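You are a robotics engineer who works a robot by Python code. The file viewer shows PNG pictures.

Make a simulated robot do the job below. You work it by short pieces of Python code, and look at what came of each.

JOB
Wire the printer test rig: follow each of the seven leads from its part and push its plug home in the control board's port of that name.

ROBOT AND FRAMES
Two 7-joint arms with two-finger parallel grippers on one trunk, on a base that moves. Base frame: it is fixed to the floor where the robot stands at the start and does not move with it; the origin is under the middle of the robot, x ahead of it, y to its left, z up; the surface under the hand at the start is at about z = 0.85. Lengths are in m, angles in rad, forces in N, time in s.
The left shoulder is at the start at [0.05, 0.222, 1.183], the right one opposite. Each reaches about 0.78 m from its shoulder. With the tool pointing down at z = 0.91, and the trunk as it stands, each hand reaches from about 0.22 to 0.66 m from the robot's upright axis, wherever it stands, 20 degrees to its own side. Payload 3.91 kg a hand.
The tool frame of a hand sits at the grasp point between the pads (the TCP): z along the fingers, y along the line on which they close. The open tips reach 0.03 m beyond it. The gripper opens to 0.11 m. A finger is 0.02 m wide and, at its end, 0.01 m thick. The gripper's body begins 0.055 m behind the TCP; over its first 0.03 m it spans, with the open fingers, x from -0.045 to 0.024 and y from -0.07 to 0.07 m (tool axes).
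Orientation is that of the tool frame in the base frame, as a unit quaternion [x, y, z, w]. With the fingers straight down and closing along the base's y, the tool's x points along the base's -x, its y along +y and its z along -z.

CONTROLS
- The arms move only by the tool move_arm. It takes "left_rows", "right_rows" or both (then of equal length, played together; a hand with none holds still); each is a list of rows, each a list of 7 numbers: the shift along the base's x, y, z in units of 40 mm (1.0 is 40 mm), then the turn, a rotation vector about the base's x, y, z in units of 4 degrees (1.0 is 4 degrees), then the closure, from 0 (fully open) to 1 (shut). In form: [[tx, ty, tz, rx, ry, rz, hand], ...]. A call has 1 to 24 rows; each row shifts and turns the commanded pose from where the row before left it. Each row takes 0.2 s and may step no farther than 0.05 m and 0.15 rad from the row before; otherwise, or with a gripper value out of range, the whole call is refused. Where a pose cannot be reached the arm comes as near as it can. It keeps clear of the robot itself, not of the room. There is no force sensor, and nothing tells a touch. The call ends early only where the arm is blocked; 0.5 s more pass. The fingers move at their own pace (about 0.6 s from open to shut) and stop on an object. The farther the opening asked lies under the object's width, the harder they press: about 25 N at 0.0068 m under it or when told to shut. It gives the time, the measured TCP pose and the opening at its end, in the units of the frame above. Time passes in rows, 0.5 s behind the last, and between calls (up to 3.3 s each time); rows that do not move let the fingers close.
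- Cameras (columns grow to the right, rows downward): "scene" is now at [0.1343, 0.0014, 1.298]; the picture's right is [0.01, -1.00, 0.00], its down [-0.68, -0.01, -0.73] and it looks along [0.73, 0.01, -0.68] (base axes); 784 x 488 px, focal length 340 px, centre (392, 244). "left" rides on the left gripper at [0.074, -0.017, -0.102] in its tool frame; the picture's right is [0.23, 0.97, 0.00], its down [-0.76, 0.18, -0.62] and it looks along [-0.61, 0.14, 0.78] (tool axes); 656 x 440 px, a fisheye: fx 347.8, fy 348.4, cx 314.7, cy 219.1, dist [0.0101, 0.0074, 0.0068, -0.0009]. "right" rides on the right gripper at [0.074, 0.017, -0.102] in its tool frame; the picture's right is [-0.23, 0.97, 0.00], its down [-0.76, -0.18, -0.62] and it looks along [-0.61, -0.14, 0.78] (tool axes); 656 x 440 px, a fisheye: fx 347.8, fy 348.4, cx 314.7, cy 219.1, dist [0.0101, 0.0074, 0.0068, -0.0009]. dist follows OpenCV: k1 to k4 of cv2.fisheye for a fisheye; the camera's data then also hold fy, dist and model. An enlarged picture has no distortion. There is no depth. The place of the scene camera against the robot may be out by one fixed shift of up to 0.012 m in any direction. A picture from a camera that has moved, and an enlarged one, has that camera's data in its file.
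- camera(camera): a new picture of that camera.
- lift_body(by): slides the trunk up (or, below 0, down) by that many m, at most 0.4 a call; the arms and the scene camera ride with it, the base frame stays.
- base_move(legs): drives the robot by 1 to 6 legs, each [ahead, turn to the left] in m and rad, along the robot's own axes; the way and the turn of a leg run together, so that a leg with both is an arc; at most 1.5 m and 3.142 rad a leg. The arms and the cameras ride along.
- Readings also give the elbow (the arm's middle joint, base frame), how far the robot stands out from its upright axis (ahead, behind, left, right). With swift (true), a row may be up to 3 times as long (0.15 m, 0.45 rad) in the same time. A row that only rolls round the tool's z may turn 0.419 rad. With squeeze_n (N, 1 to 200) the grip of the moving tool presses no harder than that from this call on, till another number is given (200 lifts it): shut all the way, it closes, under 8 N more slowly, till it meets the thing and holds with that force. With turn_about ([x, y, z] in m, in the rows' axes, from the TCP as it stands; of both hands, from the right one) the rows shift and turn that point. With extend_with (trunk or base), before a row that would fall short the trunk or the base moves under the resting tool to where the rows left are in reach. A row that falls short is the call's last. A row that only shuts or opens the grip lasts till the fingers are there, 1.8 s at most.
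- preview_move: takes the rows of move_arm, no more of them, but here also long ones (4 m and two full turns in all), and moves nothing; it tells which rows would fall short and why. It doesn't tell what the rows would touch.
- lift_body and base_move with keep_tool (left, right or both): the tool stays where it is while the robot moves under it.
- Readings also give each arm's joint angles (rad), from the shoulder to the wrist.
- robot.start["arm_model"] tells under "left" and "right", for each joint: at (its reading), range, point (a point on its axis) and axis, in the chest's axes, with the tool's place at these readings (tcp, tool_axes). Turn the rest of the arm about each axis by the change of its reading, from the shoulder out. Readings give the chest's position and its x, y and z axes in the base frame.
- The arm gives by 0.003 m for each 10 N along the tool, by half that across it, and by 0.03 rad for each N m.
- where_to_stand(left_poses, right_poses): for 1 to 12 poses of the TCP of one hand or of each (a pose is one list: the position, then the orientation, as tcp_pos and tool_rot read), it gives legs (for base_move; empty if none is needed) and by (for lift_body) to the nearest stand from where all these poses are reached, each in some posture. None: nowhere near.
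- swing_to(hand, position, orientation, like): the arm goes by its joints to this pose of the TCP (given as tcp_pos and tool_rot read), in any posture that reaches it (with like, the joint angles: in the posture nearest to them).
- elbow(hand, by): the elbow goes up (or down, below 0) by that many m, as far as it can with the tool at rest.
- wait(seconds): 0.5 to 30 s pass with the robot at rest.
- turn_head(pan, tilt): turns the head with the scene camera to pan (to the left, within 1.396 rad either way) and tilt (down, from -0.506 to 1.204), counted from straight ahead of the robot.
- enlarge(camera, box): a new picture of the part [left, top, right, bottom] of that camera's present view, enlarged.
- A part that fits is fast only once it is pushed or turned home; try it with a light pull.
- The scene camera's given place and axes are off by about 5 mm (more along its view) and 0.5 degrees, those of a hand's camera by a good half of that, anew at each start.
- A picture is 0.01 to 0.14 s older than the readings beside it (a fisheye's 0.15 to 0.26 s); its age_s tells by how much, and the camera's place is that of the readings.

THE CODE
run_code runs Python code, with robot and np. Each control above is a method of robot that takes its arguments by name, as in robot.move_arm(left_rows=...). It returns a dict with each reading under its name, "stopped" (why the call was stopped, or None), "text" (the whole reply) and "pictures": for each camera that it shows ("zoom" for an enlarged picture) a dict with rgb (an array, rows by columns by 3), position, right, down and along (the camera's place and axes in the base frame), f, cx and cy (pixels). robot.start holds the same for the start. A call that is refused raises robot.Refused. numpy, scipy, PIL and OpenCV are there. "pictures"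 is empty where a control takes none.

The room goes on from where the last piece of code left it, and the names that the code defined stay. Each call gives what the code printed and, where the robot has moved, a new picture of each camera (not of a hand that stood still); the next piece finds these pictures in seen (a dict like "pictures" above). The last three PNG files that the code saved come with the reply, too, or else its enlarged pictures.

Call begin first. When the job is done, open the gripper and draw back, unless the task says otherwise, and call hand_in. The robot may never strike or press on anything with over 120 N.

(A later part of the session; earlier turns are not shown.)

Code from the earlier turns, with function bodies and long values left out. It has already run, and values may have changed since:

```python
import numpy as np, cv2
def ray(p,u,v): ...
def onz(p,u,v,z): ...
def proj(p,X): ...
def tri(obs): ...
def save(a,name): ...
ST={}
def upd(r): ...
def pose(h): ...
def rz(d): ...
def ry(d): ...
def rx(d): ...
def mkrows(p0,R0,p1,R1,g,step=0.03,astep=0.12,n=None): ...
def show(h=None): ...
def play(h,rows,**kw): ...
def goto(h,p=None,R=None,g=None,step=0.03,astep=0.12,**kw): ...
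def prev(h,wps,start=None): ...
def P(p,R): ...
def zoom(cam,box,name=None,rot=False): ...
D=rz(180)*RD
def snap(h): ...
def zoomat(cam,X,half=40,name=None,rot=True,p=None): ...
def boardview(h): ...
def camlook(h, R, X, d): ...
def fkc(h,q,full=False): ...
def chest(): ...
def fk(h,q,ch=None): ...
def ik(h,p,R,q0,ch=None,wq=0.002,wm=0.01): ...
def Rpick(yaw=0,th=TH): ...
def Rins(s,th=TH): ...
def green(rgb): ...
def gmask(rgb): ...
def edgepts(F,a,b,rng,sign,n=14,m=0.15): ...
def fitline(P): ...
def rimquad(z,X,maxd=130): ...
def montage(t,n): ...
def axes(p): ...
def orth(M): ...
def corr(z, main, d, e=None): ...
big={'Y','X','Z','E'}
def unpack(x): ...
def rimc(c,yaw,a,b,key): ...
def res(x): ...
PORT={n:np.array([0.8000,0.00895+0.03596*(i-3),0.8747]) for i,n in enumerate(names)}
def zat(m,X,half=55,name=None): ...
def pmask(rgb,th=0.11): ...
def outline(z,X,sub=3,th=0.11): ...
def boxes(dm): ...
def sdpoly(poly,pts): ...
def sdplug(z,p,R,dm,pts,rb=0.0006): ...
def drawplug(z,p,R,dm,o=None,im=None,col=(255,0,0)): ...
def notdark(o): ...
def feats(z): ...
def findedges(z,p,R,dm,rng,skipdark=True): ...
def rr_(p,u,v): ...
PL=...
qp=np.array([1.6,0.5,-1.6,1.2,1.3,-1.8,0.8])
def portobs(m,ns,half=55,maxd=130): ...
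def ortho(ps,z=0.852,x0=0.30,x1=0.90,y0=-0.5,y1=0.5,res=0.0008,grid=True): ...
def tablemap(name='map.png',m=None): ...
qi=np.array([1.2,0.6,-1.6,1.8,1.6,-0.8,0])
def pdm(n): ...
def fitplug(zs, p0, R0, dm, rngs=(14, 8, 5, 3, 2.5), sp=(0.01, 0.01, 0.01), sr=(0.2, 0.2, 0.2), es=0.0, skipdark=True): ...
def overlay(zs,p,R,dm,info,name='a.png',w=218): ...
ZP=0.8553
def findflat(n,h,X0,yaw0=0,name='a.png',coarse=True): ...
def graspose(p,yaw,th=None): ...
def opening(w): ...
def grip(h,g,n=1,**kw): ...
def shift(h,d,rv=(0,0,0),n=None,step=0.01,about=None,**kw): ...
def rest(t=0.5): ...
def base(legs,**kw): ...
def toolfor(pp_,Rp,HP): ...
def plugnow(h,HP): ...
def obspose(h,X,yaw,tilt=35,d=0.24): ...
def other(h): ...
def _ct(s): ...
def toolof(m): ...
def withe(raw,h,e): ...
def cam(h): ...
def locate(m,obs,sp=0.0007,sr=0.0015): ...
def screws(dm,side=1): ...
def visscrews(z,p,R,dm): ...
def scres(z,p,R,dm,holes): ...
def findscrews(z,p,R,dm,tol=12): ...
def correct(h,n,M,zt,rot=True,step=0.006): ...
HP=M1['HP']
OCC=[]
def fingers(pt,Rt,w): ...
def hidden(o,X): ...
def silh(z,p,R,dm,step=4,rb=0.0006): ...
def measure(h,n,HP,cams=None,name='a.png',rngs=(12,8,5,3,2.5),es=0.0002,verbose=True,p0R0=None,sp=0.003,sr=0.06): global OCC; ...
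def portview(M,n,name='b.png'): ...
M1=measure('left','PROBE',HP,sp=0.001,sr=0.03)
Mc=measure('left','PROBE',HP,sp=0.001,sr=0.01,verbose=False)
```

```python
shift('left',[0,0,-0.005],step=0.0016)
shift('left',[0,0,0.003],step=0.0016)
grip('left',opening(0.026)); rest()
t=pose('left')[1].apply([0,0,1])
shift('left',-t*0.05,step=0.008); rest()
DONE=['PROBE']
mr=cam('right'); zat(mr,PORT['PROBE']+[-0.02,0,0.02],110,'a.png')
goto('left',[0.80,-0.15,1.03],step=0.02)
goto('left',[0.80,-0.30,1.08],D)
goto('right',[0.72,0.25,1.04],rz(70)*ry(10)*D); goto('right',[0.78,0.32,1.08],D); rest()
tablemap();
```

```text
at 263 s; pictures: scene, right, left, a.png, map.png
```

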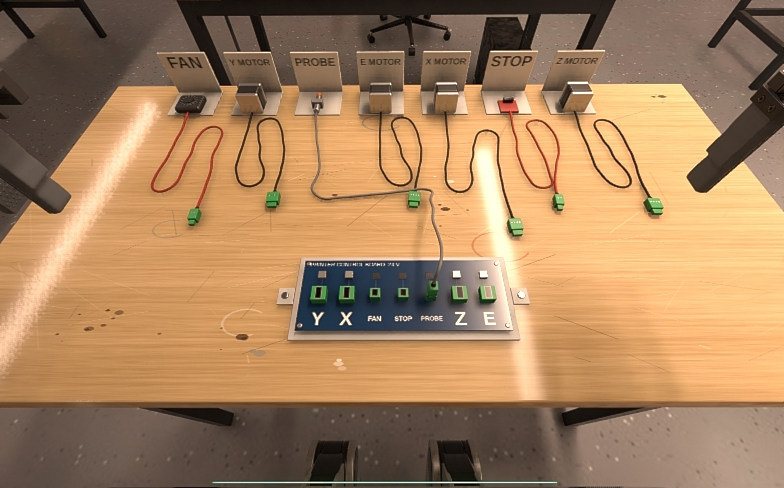

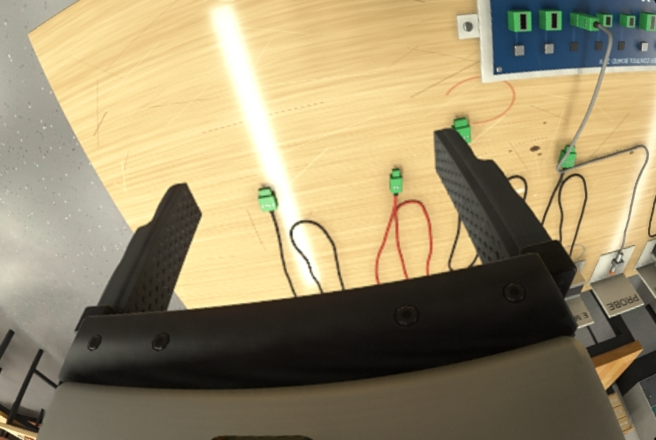

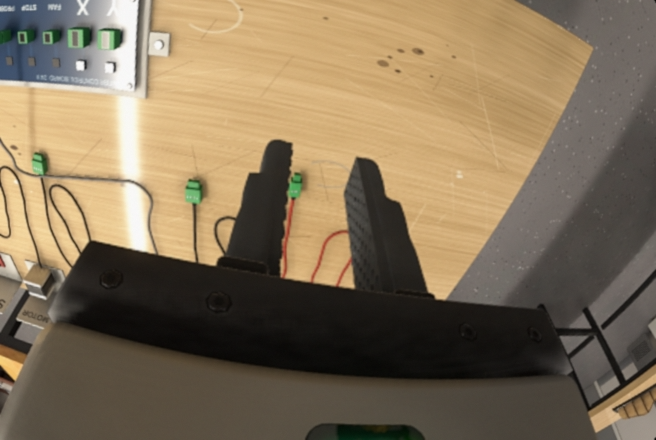

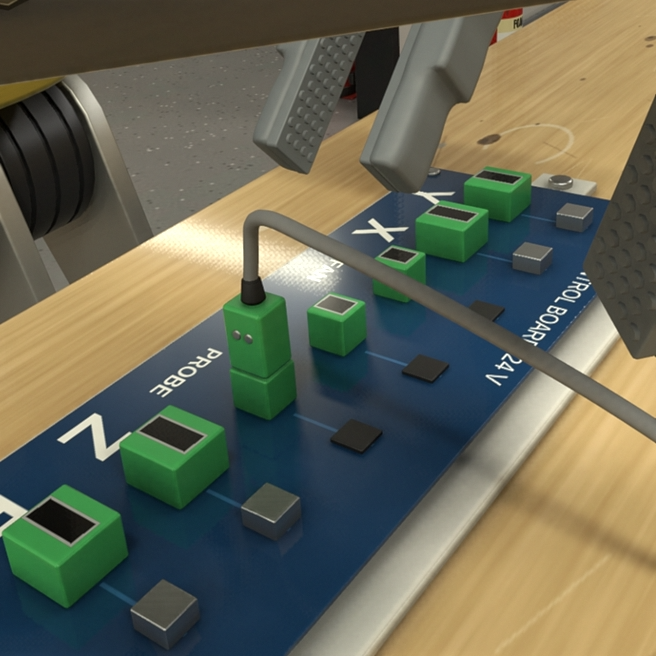

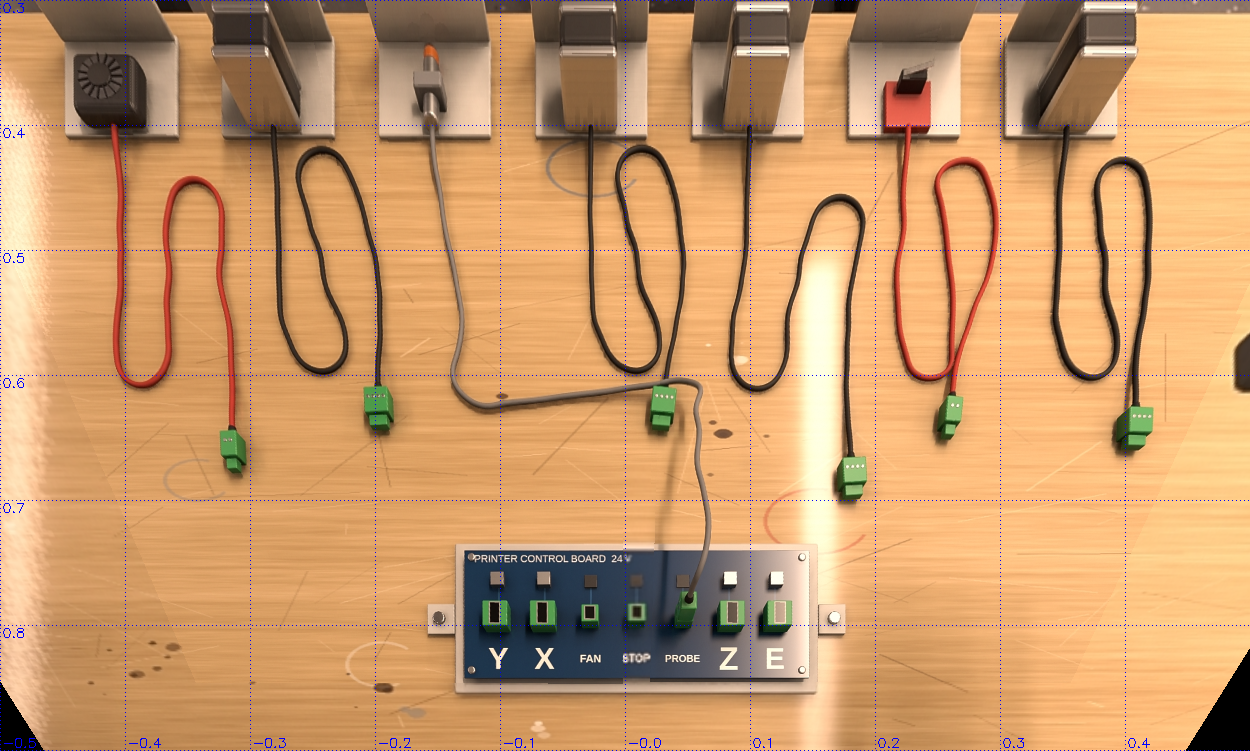

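```python
def search(h,n,s,th=45,xy=None,yaw=0,bxs=(1.16,1.10),bys=(-0.2,-0.1,0,0.1,0.2,0.3),hds=(-30,-15,0,15,30)):
    out=[]; xy=xy or PL[n]; gp,gR=graspose(xy,yaw,th)
    Ri=Rins(s,th); pi=PORT[n]+[0,0.003*s,0.0075]-Ri.apply([0,0,0.03])
    for bx in bxs:
        for by in bys:
            for hd in hds:
                ch=(np.array([bx,by,1.185]),rz(180+hd).as_matrix())
                q,e,mg=ik(h,gp,gR,qp,ch)
                if e>0.002 or mg<0.15: continue
                q2,e2,mg2=ik(h,pi,Ri,qi,ch)
                if e2<0.002 and mg2>0.15: out.append((round(float(min(mg,mg2)),2),bx,by,hd))
    out.sort(reverse=True); print(h,n,s,th,out[:7])
search('right','Z',1); search('right','E',1); search('right','X',1); search('right','X',-1); search('left','X',-1)
search('right','STOP',-1); search('left','STOP',-1); search('right','STOP',1,34); search('left','FAN',-1); search('left','Y',-1)
```

```text
right Z 1 45 [(0.33, 1.1, 0.3, 30), (0.25, 1.1, 0.3, 15), (0.25, 1.1, 0.2, 15), (0.23, 1.16, 0.3, 30), (0.23, 1.16, 0.2, 30)]
right E 1 45 [(0.24, 1.1, -0.1, 30), (0.23, 1.1, -0.1, 15), (0.22, 1.1, -0.2, 15), (0.2, 1.16, -0.1, 30), (0.18, 1.16, -0.2, 30), (0.18, 1.1, -0.2, 30), (0.15, 1.16, 0, 30)]
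right X 1 45 [(0.37, 1.1, 0.2, 30), (0.35, 1.1, 0.3, 30), (0.32, 1.1, 0.1, 15), (0.31, 1.16, 0.1, 30), (0.3, 1.1, 0.2, 15), (0.29, 1.16, 0.2, 30), (0.22, 1.1, 0, 0)]
right X -1 45 [(0.3, 1.1, -0.1, 30), (0.28, 1.1, 0, 30), (0.23, 1.16, -0.1, 30), (0.23, 1.1, -0.2, 30), (0.21, 1.16, -0.2, 30)]
left X -1 45 [(0.32, 1.1, 0.3, -15), (0.31, 1.16, 0.2, -30), (0.31, 1.1, 0.2, -15), (0.3, 1.16, 0.3, -30), (0.25, 1.16, 0.1, -30), (0.21, 1.1, 0.3, 0), (0.21, 1.1, 0.2, -30)]
right STOP -1 45 [(0.28, 1.1, 0, 30), (0.24, 1.1, -0.1, 30), (0.23, 1.1, 0.1, 30), (0.18, 1.16, 0, 30)]
left STOP -1 45 [(0.21, 1.1, 0.3, -15), (0.21, 1.1, 0.2, -30), (0.19, 1.16, 0.3, -30), (0.19, 1.1, 0.3, -30)]
right STOP 1 34 [(0.2, 1.1, 0.2, 30)]
left FAN -1 45 [(0.29, 1.1, -0.2, -15), (0.27, 1.16, -0.2, -30), (0.21, 1.1, -0.2, -30), (0.19, 1.1, -0.1, -15), (0.17, 1.16, -0.1, -30), (0.16, 1.1, 0.2, -30)]
left Y -1 45 [(0.23, 1.1, 0.1, -30), (0.19, 1.1, 0.2, -30), (0.18, 1.16, 0, -30), (0.18, 1.1, 0.1, -15)]
at 263 s; pictures: none, as the robot has not moved
```

```python
Rc=rz(-85)*D
r=prev('left',[([0.68,-0.15,1.02],rz(-50)*D),([0.618,-0.055,0.915],Rc),([0.618,-0.055,0.881],Rc),([0.618,-0.055,0.93],Rc),([0.545,-0.085,0.93],rz(-125)*D),([0.545,-0.085,0.885],rz(-125)*D)])
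if 'every row' in r['text']:
    goto('left',[0.68,-0.15,1.02],rz(-50)*D,g=opening(0.022)); goto('left',[0.618,-0.055,0.97],Rc); goto('left',[0.618,-0.055,0.91],Rc,step=0.015); rest()
    ml=cam('left'); zl=zat(ml,[0.617,-0.04,0.853],90)
    ms_=cam('scene'); zs_=zat(ms_,[0.617,-0.04,0.853],70)
    save(np.hstack([ortho([q],0.852,0.56,0.68,-0.12,0.06,0.0003) for q in(zl,zs_)]),'a.png')
show('left')
```

```text
every row is in reach
left p [ 0.6181 -0.0569  0.9084] z [ 0.0043 -0.0012 -1.    ] y [-0.9963 -0.0862 -0.0042] w 0.022 q [ 1.62  0.28 -1.91  1.4   1.68 -1.26 -0.39] elb [0.7592, -0.2907, 1.185]
at 269 s; pictures: scene, left, a.png
```

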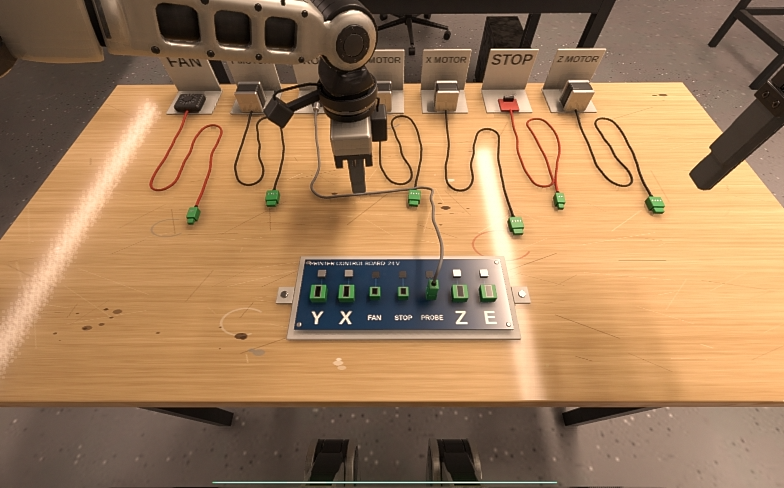

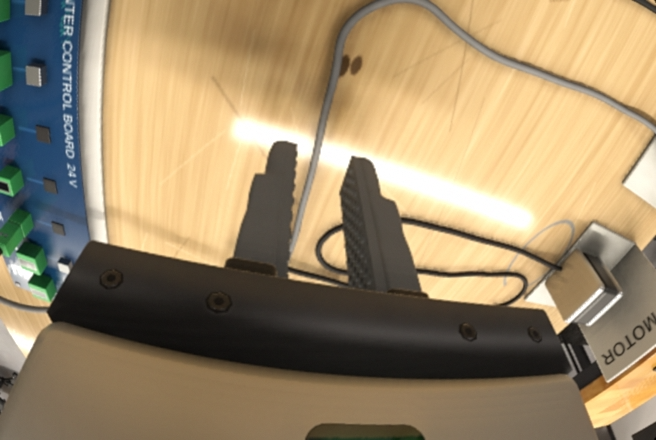

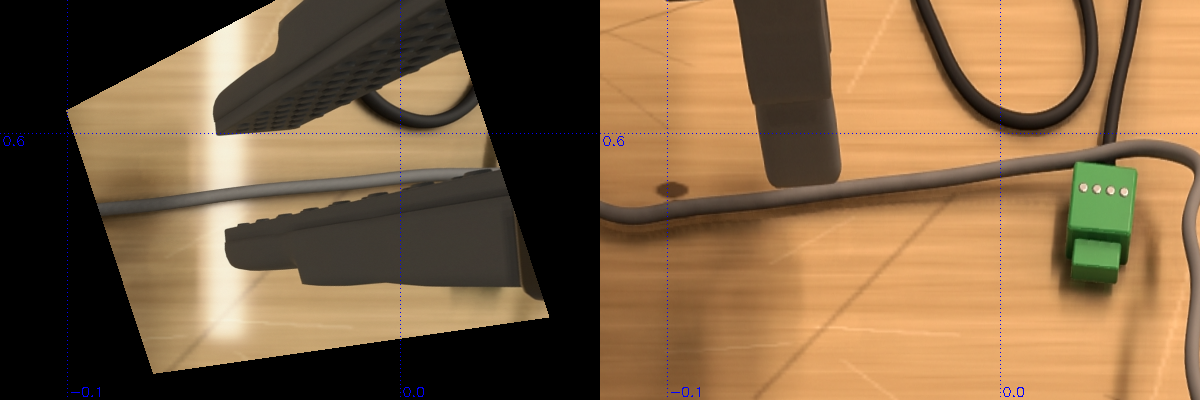

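```python
pt_,_=ml['tcp']
shift('left',np.array([0.618,-0.057,0.8808])-pt_,step=0.007); rest()
grip('left',1.0); rest(); show('left')
shift('left',[0,0,0.04],step=0.008); rest(); show('left')
```

```text
left p [ 0.6171 -0.0566  0.8811] z [-0.007  -0.0017 -1.    ] y [-0.9963 -0.0862  0.0071] w 0.0031 q [ 1.56  0.27 -1.93  1.38  1.63 -1.22 -0.39] elb [0.7573, -0.2887, 1.1708]
left p [ 0.6169 -0.057   0.921 ] z [-0.007  -0.0017 -1.    ] y [-0.9963 -0.0862  0.0071] w 0.0031 q [ 1.63  0.29 -1.88  1.42  1.67 -1.29 -0.38] elb [0.7612, -0.2959, 1.1919]
at 274 s; pictures: scene, left
```

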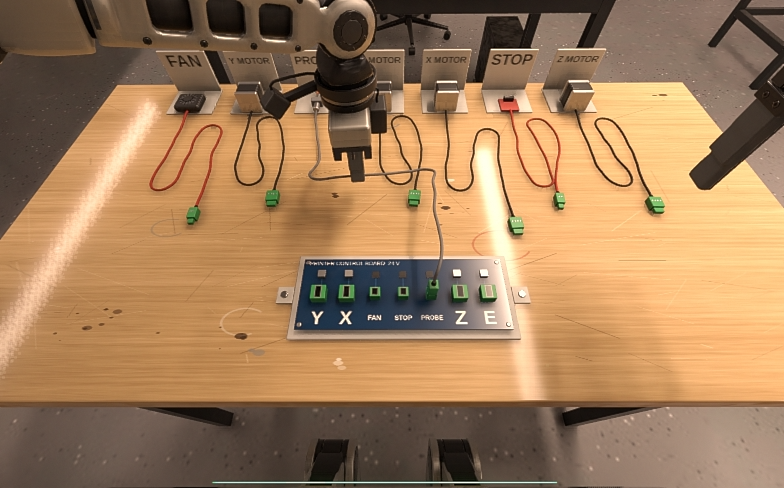

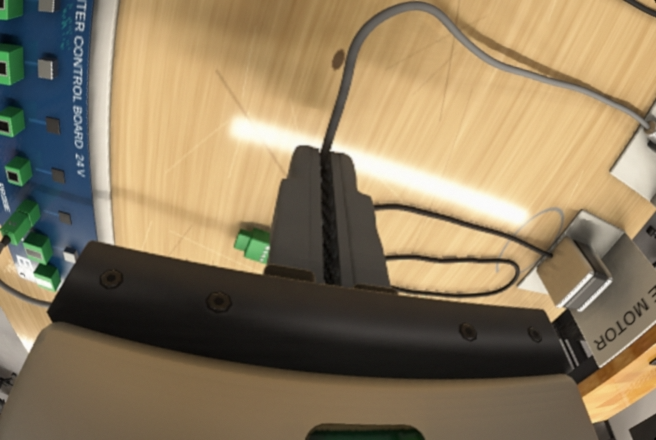

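```python
goto('left',[0.59,-0.09,0.925],rz(-105)*D,step=0.01,astep=0.06)
goto('left',[0.558,-0.10,0.915],rz(-128)*D,step=0.01,astep=0.06); rest(); show('left')
```

```text
left p [ 0.5594 -0.0985  0.9125] z [-0.0001 -0.0045 -1.    ] y [-0.7847  0.6198 -0.0027] w 0.0031 q [ 1.54  0.29 -1.81  1.13  1.65 -1.34 -1.4 ] elb [0.76, -0.2956, 1.1722]
at 277 s; pictures: scene, left
```

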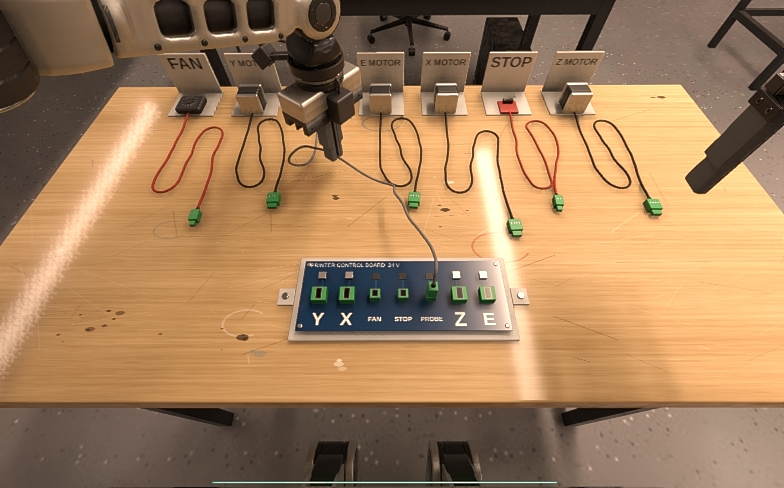

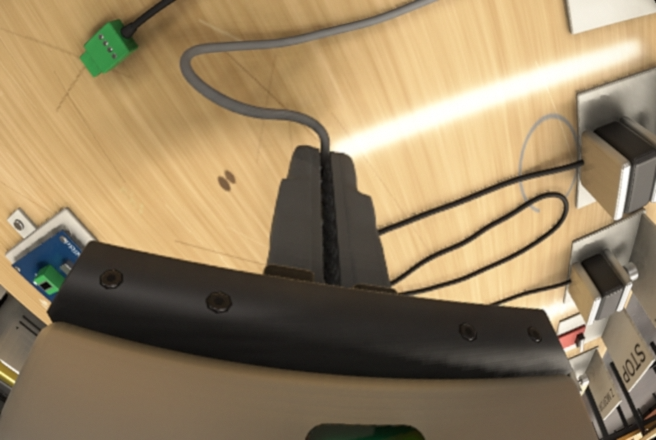

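```python
goto('left',[0.563,-0.113,0.884],rz(-135)*D,step=0.007,astep=0.06); rest()
grip('left',opening(0.018)); rest()
shift('left',[0,0,0.07],step=0.012)
goto('left',[0.68,-0.2,1.04],rz(-70)*D); goto('left',[0.80,-0.30,1.08],D); rest()
tablemap();
```

```text
at 288 s; pictures: scene, left, map.png
```

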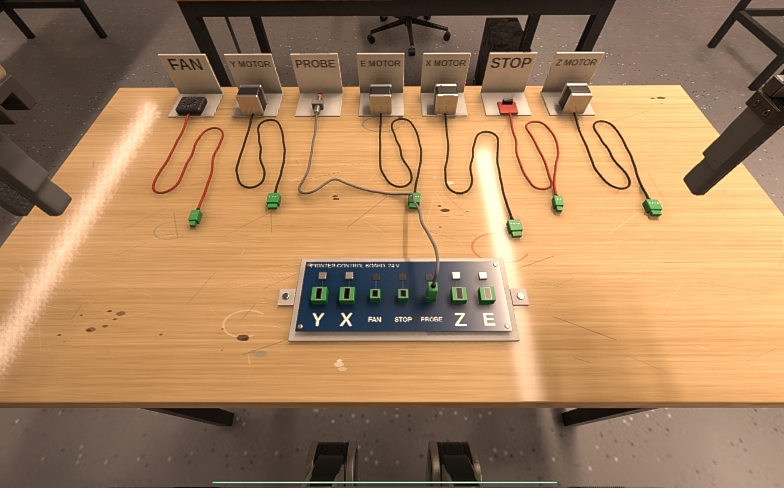

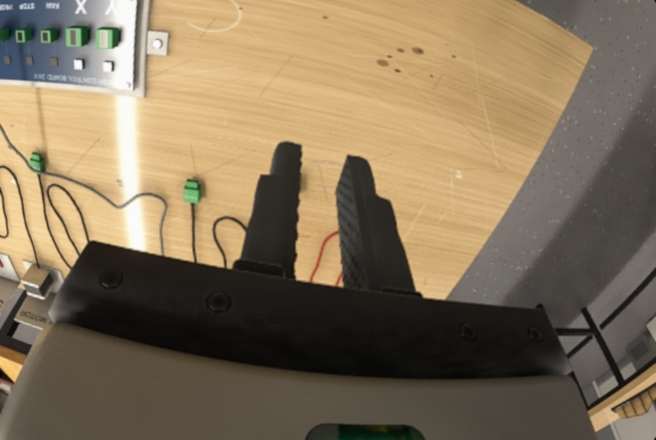

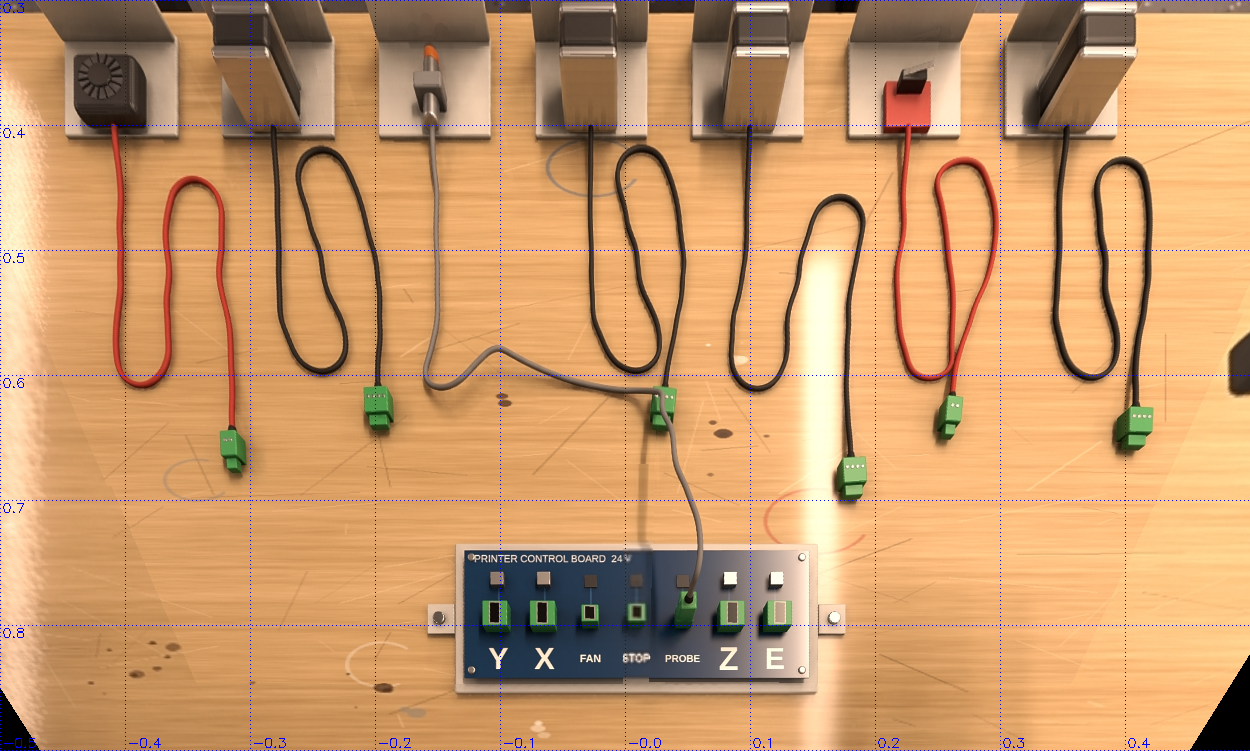

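```python
Rc=rz(-110)*D
r=prev('left',[([0.68,-0.15,1.02],rz(-60)*D),([0.594,-0.06,0.91],Rc),([0.594,-0.06,0.881],Rc),([0.594,-0.06,0.92],Rc),([0.625,-0.15,0.92],rz(-120)*ry(25)*D)])
r2=prev('right',[([0.70,0.15,1.0],D),([0.628,0.03,0.93],D),([0.628,0.03,0.881],D),([0.70,0.11,0.885],D)])
if 'every row' in r['text']:
    goto('left',[0.68,-0.15,1.02],rz(-60)*D,g=opening(0.022)); goto('left',[0.594,-0.06,0.97],Rc); goto('left',[0.594,-0.06,0.91],Rc,step=0.015); rest()
    ml=cam('left'); zl=zat(ml,[0.595,-0.05,0.853],90)
    ms_=cam('scene'); zs_=zat(ms_,[0.595,-0.05,0.853],70)
    save(np.hstack([ortho([q],0.852,0.54,0.66,-0.12,0.06,0.0003) for q in(zl,zs_)]),'a.png')
show('left')
```

```text
every row is in reach
every row is in reach
left p [ 0.5925 -0.0609  0.9103] z [ 0.  0. -1.] y [-0.94    0.3412  0.    ] w 0.022 q [ 1.56  0.26 -1.85  1.27  1.65 -1.3  -0.92] elb [0.759, -0.2836, 1.179]
at 294 s; pictures: scene, left, a.png
```

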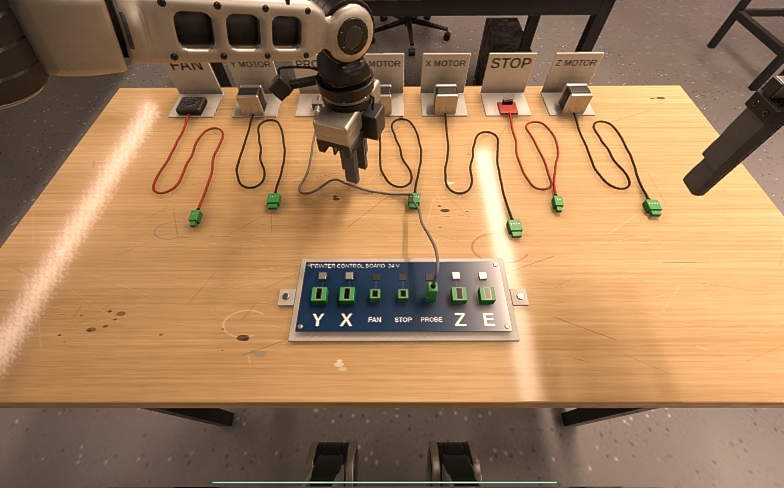

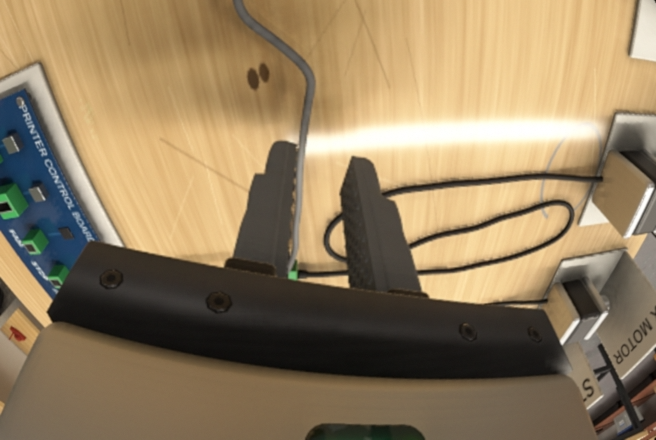

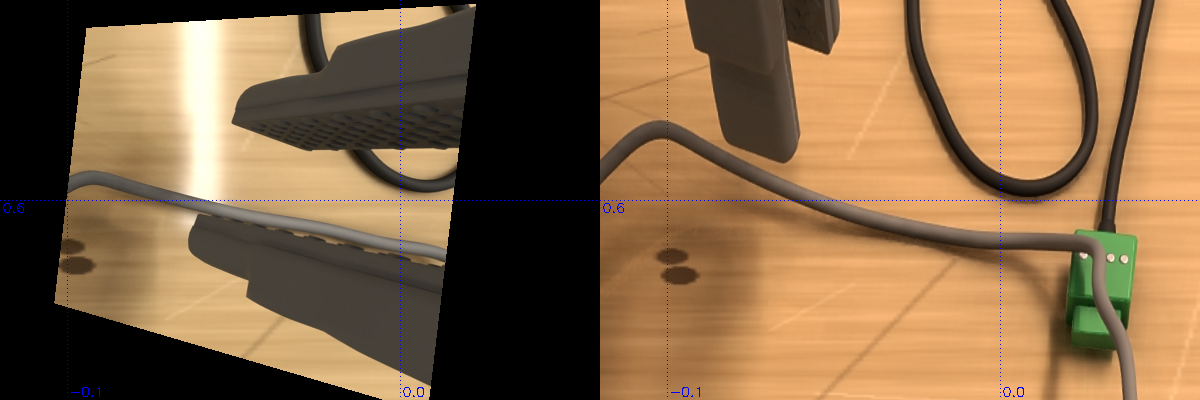

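```python
pt_,_=ml['tcp']; d_=np.array([0.6015,-0.063,0.8812])-pt_
shift('left',[d_[0],d_[1],0]); shift('left',[0,0,d_[2]],step=0.007); rest()
grip('left',1.0); rest(); show('left')
shift('left',[0,0,0.04],step=0.008)
goto('left',[0.632,-0.150,0.92],rz(-120)*ry(22)*D,step=0.01,astep=0.06); rest()
mp=tablemap()
goto('right',[0.70,0.15,1.0],D,g=opening(0.034)); goto('right',[0.628,0.03,0.925],D,step=0.02); rest()
pp,yw=findflat('E','right',[0.636,0.028])
show()
```

```text
left p [ 0.6022 -0.063   0.8804] z [ 0.  0. -1.] y [-0.94    0.3412  0.    ] w 0.0029 q [ 1.51  0.26 -1.87  1.29  1.6  -1.25 -0.89] elb [0.7616, -0.288, 1.1609]
E plug [0.6369 0.0291 0.8561] yaw,pitch,roll [-6.2266  0.0167 -0.8576] {'n': [200], 'ns': [4], 'med': 0.19, 'inl': 188}
left p [ 0.6316 -0.149   0.9196] z [ 0.1862  0.3252 -0.9271] y [-0.8664  0.4994  0.0012] w 0.003 q [ 1.48  0.67 -1.73  1.45  1.92 -1.26 -1.41] elb [0.8054, -0.3985, 1.1618]
right p [0.6292 0.0287 0.9247] z [-0.    -0.002 -1.   ] y [-0.004 -1.     0.002] w 0.0341 q [ 1.66  0.25 -1.93  1.44  1.7  -1.25  1.16] elb [0.7592, 0.2708, 1.2002]
at 307 s; pictures: scene, right, left, map.png, a.png
```

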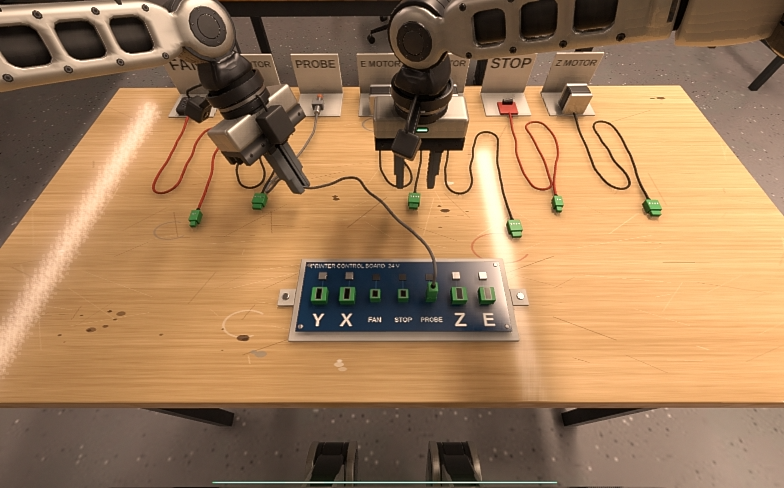

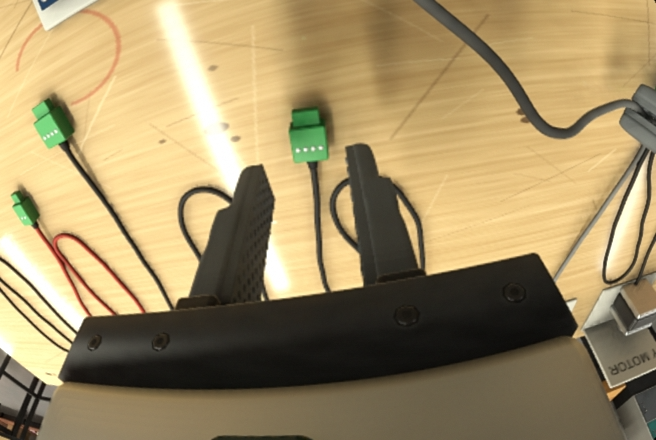

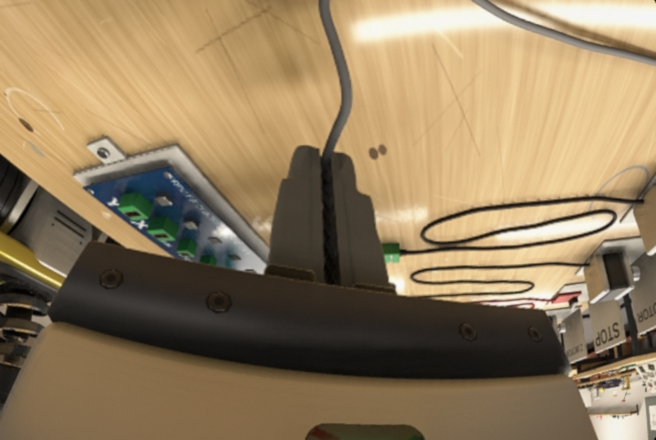

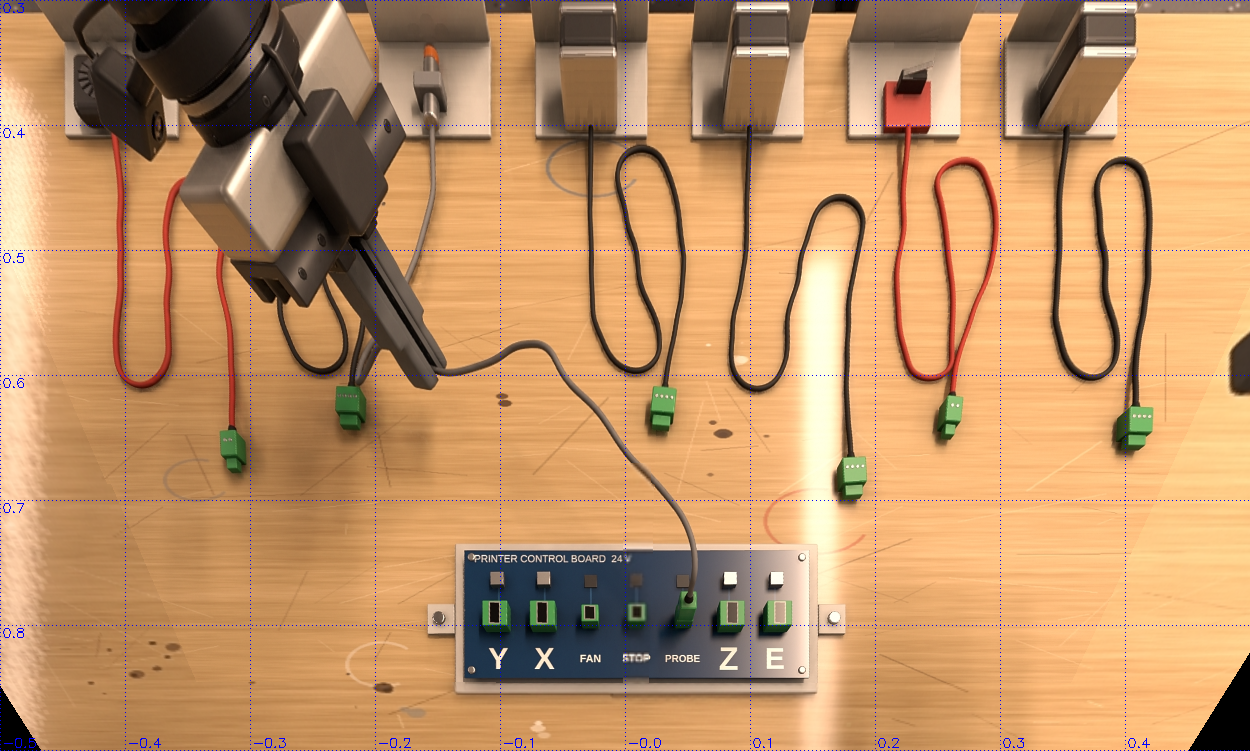

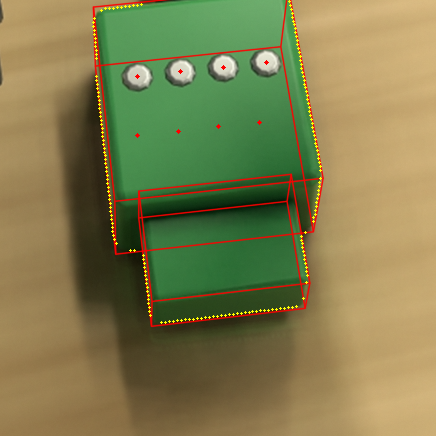

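```python
def moveto_rel(h,m,p,R,step=0.006,xyfirst=True):
    pt_,Rt_=m['tcp']; d_=np.array(p)-pt_; rv=(R*Rt_.inv()).as_rotvec()
    if xyfirst: shift(h,[d_[0],d_[1],0],rv); r=shift(h,[0,0,d_[2]],step=step)
    else: r=shift(h,d_,rv,step=step)
    rest(); return r
mr=cam('right')
c=np.array([pp[0],pp[1],0.8825])+rz(yw).apply([-0.0097,0,0])
moveto_rel('right',mr,c,rz(yw)*D)
grip('right',1.0); rest(); show('right')
shift('right',[0,0,0.012],step=0.006)
shift('right',np.array([0.698,0.112,0])-[c[0],c[1],0],[0,0,np.radians(6-yw)],step=0.008)
shift('right',[0,0,-0.012],step=0.004); rest()
grip('right',opening(0.036)); rest()
shift('right',[0,0,0.045],step=0.01); rest()
pp,yw=findflat('E','right',[0.707,0.113],5)
```

```text
right p [0.6276 0.0318 0.8809] z [ 0. -0. -1.] y [-0.0998 -0.995   0.    ] w 0.0179 q [ 1.6   0.22 -1.98  1.39  1.68 -1.18  1.24] elb [0.7561, 0.2614, 1.1835]
E plug [0.7079 0.1123 0.855 ] yaw,pitch,roll [ 6.5117  0.1957 -0.2767] {'n': [190], 'ns': [4], 'med': 0.14, 'inl': 168}
at 319 s; pictures: scene, right, a.png
```

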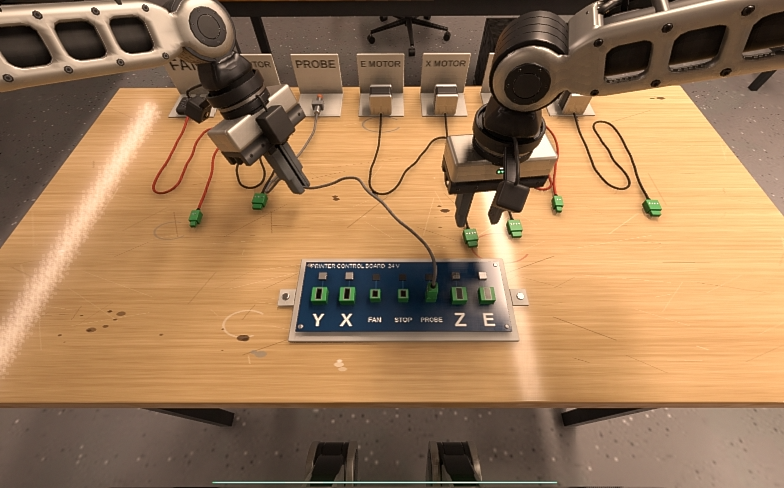

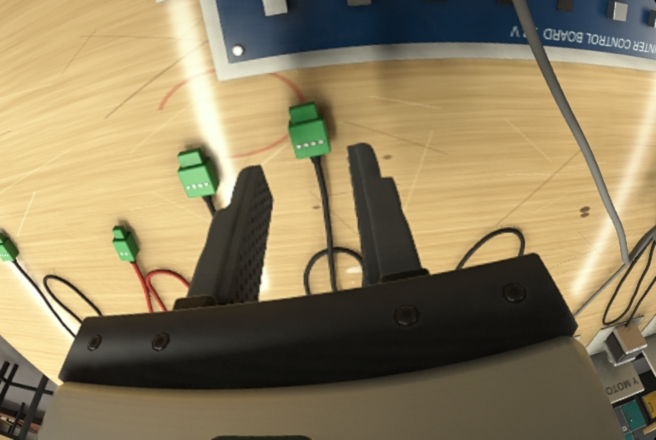

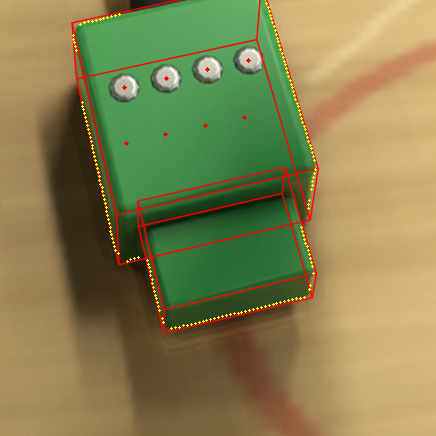

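```python
goto('right',[0.72,0.22,1.02],D)
goto('left',[0.605,-0.075,0.92],rz(-110)*D,step=0.01,astep=0.06)
goto('left',[0.605,-0.075,0.885],step=0.008); grip('left',opening(0.018)); rest()
shift('left',[0,0,0.07],step=0.012)
goto('left',[0.70,-0.2,1.04],rz(-70)*D); goto('left',[0.78,-0.30,1.06],rz(-70)*D)
goto('right',[0.78,0.32,1.06],D); rest()
tablemap()
gp,gR=graspose(pp,yw)
prev('right',[([0.70,0.16,1.0],ry(-20)*D),(gp+[0,0,0.05],gR),(gp,gR)]);
```

```text
every row is in reach
at 332 s; pictures: scene, right, left, map.png
```

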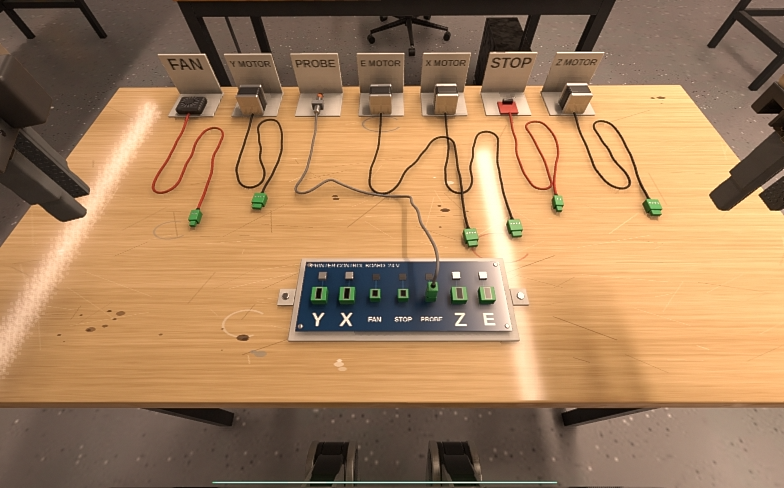

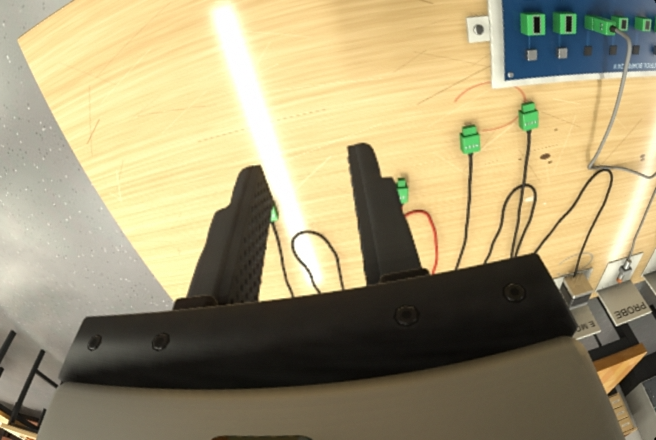

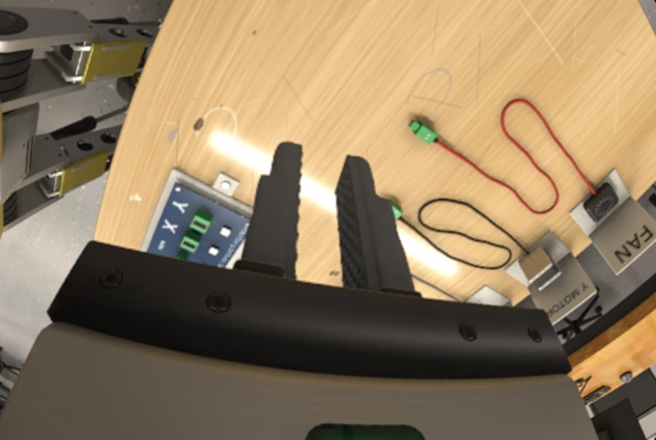

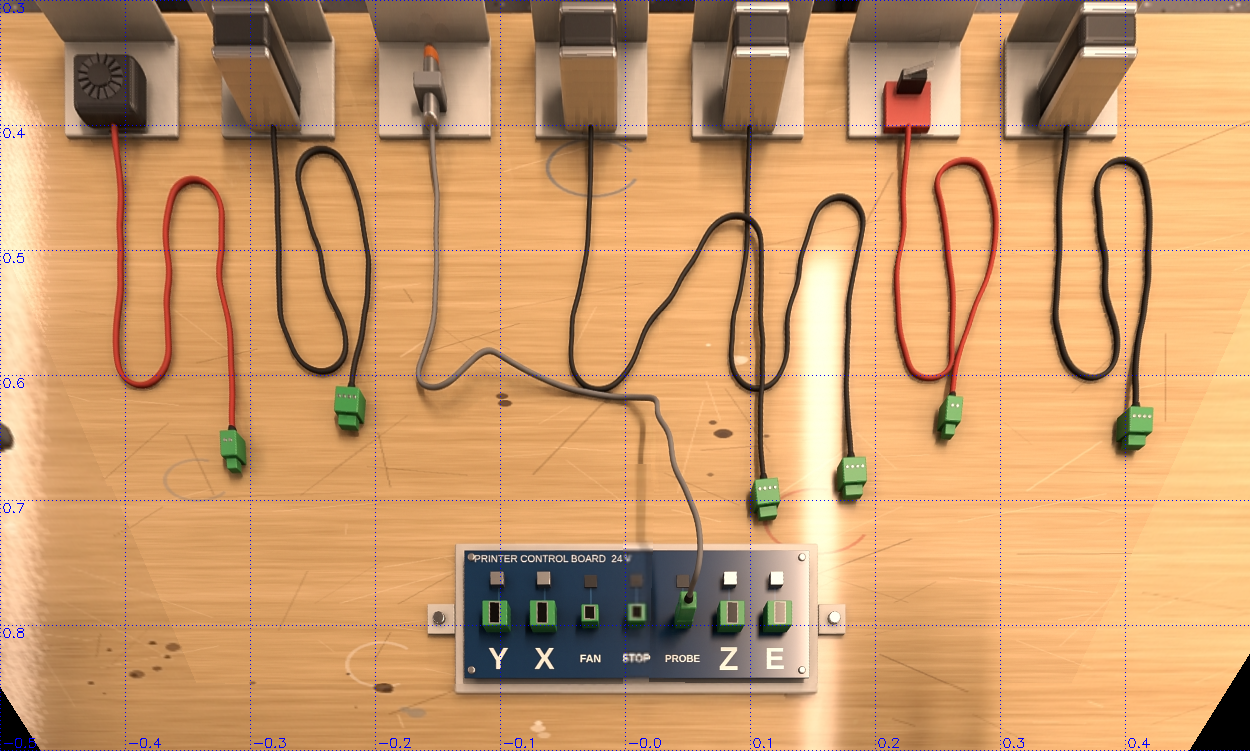

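```python
def hover(h,n,pp,yw,th=45,via=None):
    gp,gR=graspose(pp,yw,th); w=0.036 if n in big else 0.030
    via=via or (gp+[0.02,0,0.12],rz(yw)*ry(-20)*D)
    r=prev(h,[via,(gp+[0,0,0.05],gR),(gp,gR)])
    if 'every row' not in r['text']: return None
    goto(h,*via,g=opening(w)); goto(h,gp+[0,0,0.05],gR,step=0.02); rest()
    pp,yw=findflat(n,h,pp,yw)
    gp,gR=graspose(pp,yw,th); moveto_rel(h,cam(h),gp+[0,0,0.014],gR,step=0.01)
    pp,yw=findflat(n,h,pp,yw,coarse=False); show(h)
    return pp,yw
def take(h,n,pp,yw,th=45,lift=0.03):
    global OCC
    gp,gR=graspose(pp,yw,th); m=cam(h); moveto_rel(h,m,gp,gR,step=0.004)
    grip(h,1.0); rest(); print('width',ST[h+'_width'])
    shift(h,[0,0,lift],step=0.008); rest()
    m=cam(h); pt,Rt=m['tcp']
    H0=(gR.inv().apply(np.array([pp[0],pp[1],ZP])-gp),gR.inv()*rz(yw)); H0[0][1]=0
    p0,R0=pt+Rt.apply(H0[0]),Rt*H0[1]; z=zat(m,p0-R0.apply([0.004,0,0]),55); dm=pdm(n)
    OCC=fingers(pt,Rt,dm[1]); p,R,info=fitplug([z],p0,R0,dm,(20,12,8,5,3,2.5),sp=(0.001,)*3,sr=(0.015,)*3,skipdark=False); OCC=[]
    overlay([z],p,R,dm,info); HP=(Rt.inv().apply(p-pt),Rt.inv()*R)
    print('in hand',HP[0],'vs plan mm',(HP[0]-H0[0])*1000,np.degrees((HP[1]*H0[1].inv()).as_rotvec()),{k:info[k] for k in('n','ns','med','inl')})
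    return HP
pp,yw=hover('right','E',pp,yw)
HP=take('right','E',pp,yw)
```

```text
every row is in reach
E plug [0.7082 0.1122 0.856 ] yaw,pitch,roll [ 6.4927  0.3725 -0.2185] {'n': [191], 'ns': [4], 'med': 0.19, 'inl': 156}
E plug [0.7088 0.113  0.855 ] yaw,pitch,roll [ 6.5019  0.6866 -0.6717] {'n': [222], 'ns': [4], 'med': 0.22, 'inl': 204}
right p [0.6805 0.1101 0.892 ] z [ 0.701   0.0784 -0.7089] y [ 0.112  -0.9937  0.0009] w 0.0359 q [ 1.45  0.18 -2.    0.92  2.19 -1.8   0.56] elb [0.7564, 0.255, 1.1484]
width 0.0176
in hand [ 0.0028 -0.      0.0379] vs plan mm [-0.4258 -0.0294  0.4629] [ 0.0288  0.262  -0.0387] {'n': [82], 'ns': [4], 'med': 0.16, 'inl': 75}
at 344 s; pictures: scene, right, a.png
```

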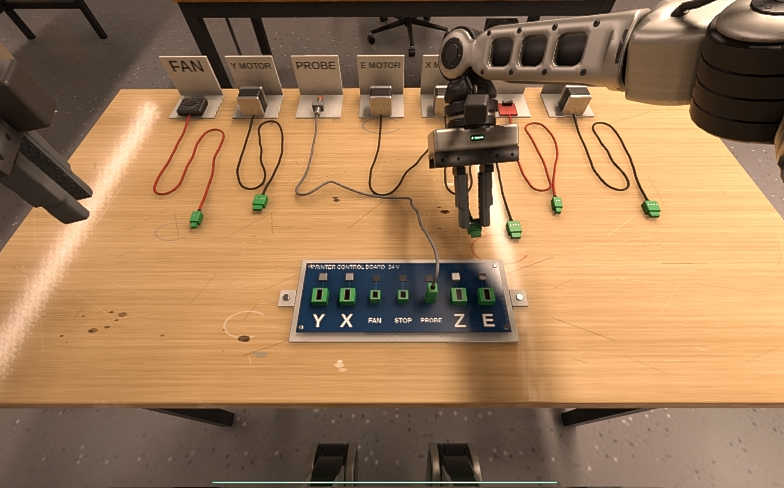

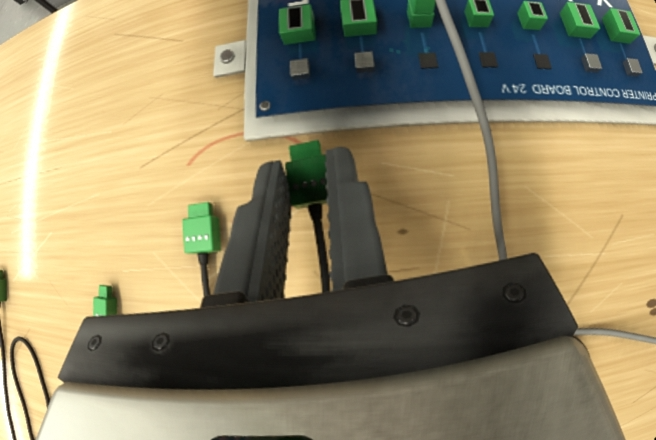

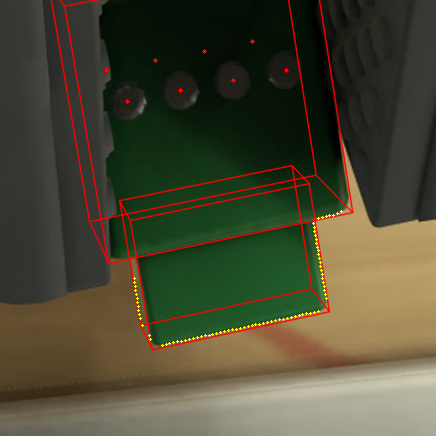

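```python
def carry(h,n,HP,s,mid=None,zt=0.04,go=True,step=0.015):
    p0,R0=plugnow(h,HP); e=PORT[n]+[0,0,zt]; y0=R0.as_euler('ZYX',degrees=True)[0]
    mid=mid or [p0+(e-p0)*0.25,p0+(e-p0)*0.65]
    W=[toolfor([mid[0][0],mid[0][1],0.925],rz(y0*0.6+10*s)*ry(30),HP),toolfor([mid[1][0],mid[1][1],0.94],rz(50*s)*ry(60),HP),toolfor(e+[0,0,0.02],rz(90*s)*ry(90),HP),toolfor(e,rz(90*s)*ry(90),HP)]
    r=prev(h,W)
    if 'every row' in r['text'] and go:
        for w in W:
            r=goto(h,*w,step=step,astep=0.08)
            if r['stopped']: break
        rest()
    return W
W=carry('right','E',HP,1)
op=obspose('left',PORT['E']+[0,0,0.005],-140,22,0.28); print(op[0])
r1=prev('left',[([0.70,-0.10,1.02],rz(-110)*ry(20)*D),op])
if 'every row' in r1['text']:
    goto('left',[0.70,-0.10,1.02],rz(-110)*ry(20)*D,g=opening(0.08)); goto('left',*op); rest()
show()
M1=measure('right','E',HP)
```

```text
every row is in reach
[0.7194 0.0313 0.9786]
every row is in reach
left p [0.72   0.0305 0.978 ] z [ 0.2873  0.2487 -0.925 ] y [-0.6442  0.7648  0.0056] w 0.0798 q [ 1.64  0.26 -1.73  1.58  2.   -1.27 -1.22] elb [0.7597, -0.2835, 1.1916]
right p [0.8018 0.1414 0.9425] z [-0.0018 -0.7068 -0.7075] y [ 1.     -0.0018 -0.0008] w 0.018 q [ 1.64  1.3  -2.06  2.3   1.93 -0.64 -0.93] elb [0.9544, 0.4974, 1.1768]
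  right ['Z', 'E'] de [-0.3  0.4 -0.  -3.1  0.2  0. ] rms 0.14
  left ['X', 'FAN', 'STOP', 'E'] de [-0.2  0.5  0.9 -1.6 -3.   0.6] rms 0.25
  fit {'n': [61, 102], 'ns': [4, 4], 'med': 0.36, 'inl': 113} E [-0.01 -0.02  0.06  0.01  0.01 -0.06]
  in-hand change mm [0.06 0.05 0.16] deg [0.11 0.43 0.45]
 tip-port mm [ 0.63 -0.43 32.41] shoulder [ 0.62 -0.5  40.61] turn needed deg [-0.52  0.11  0.47]
at 357 s; pictures: scene, right, left, a.png
```

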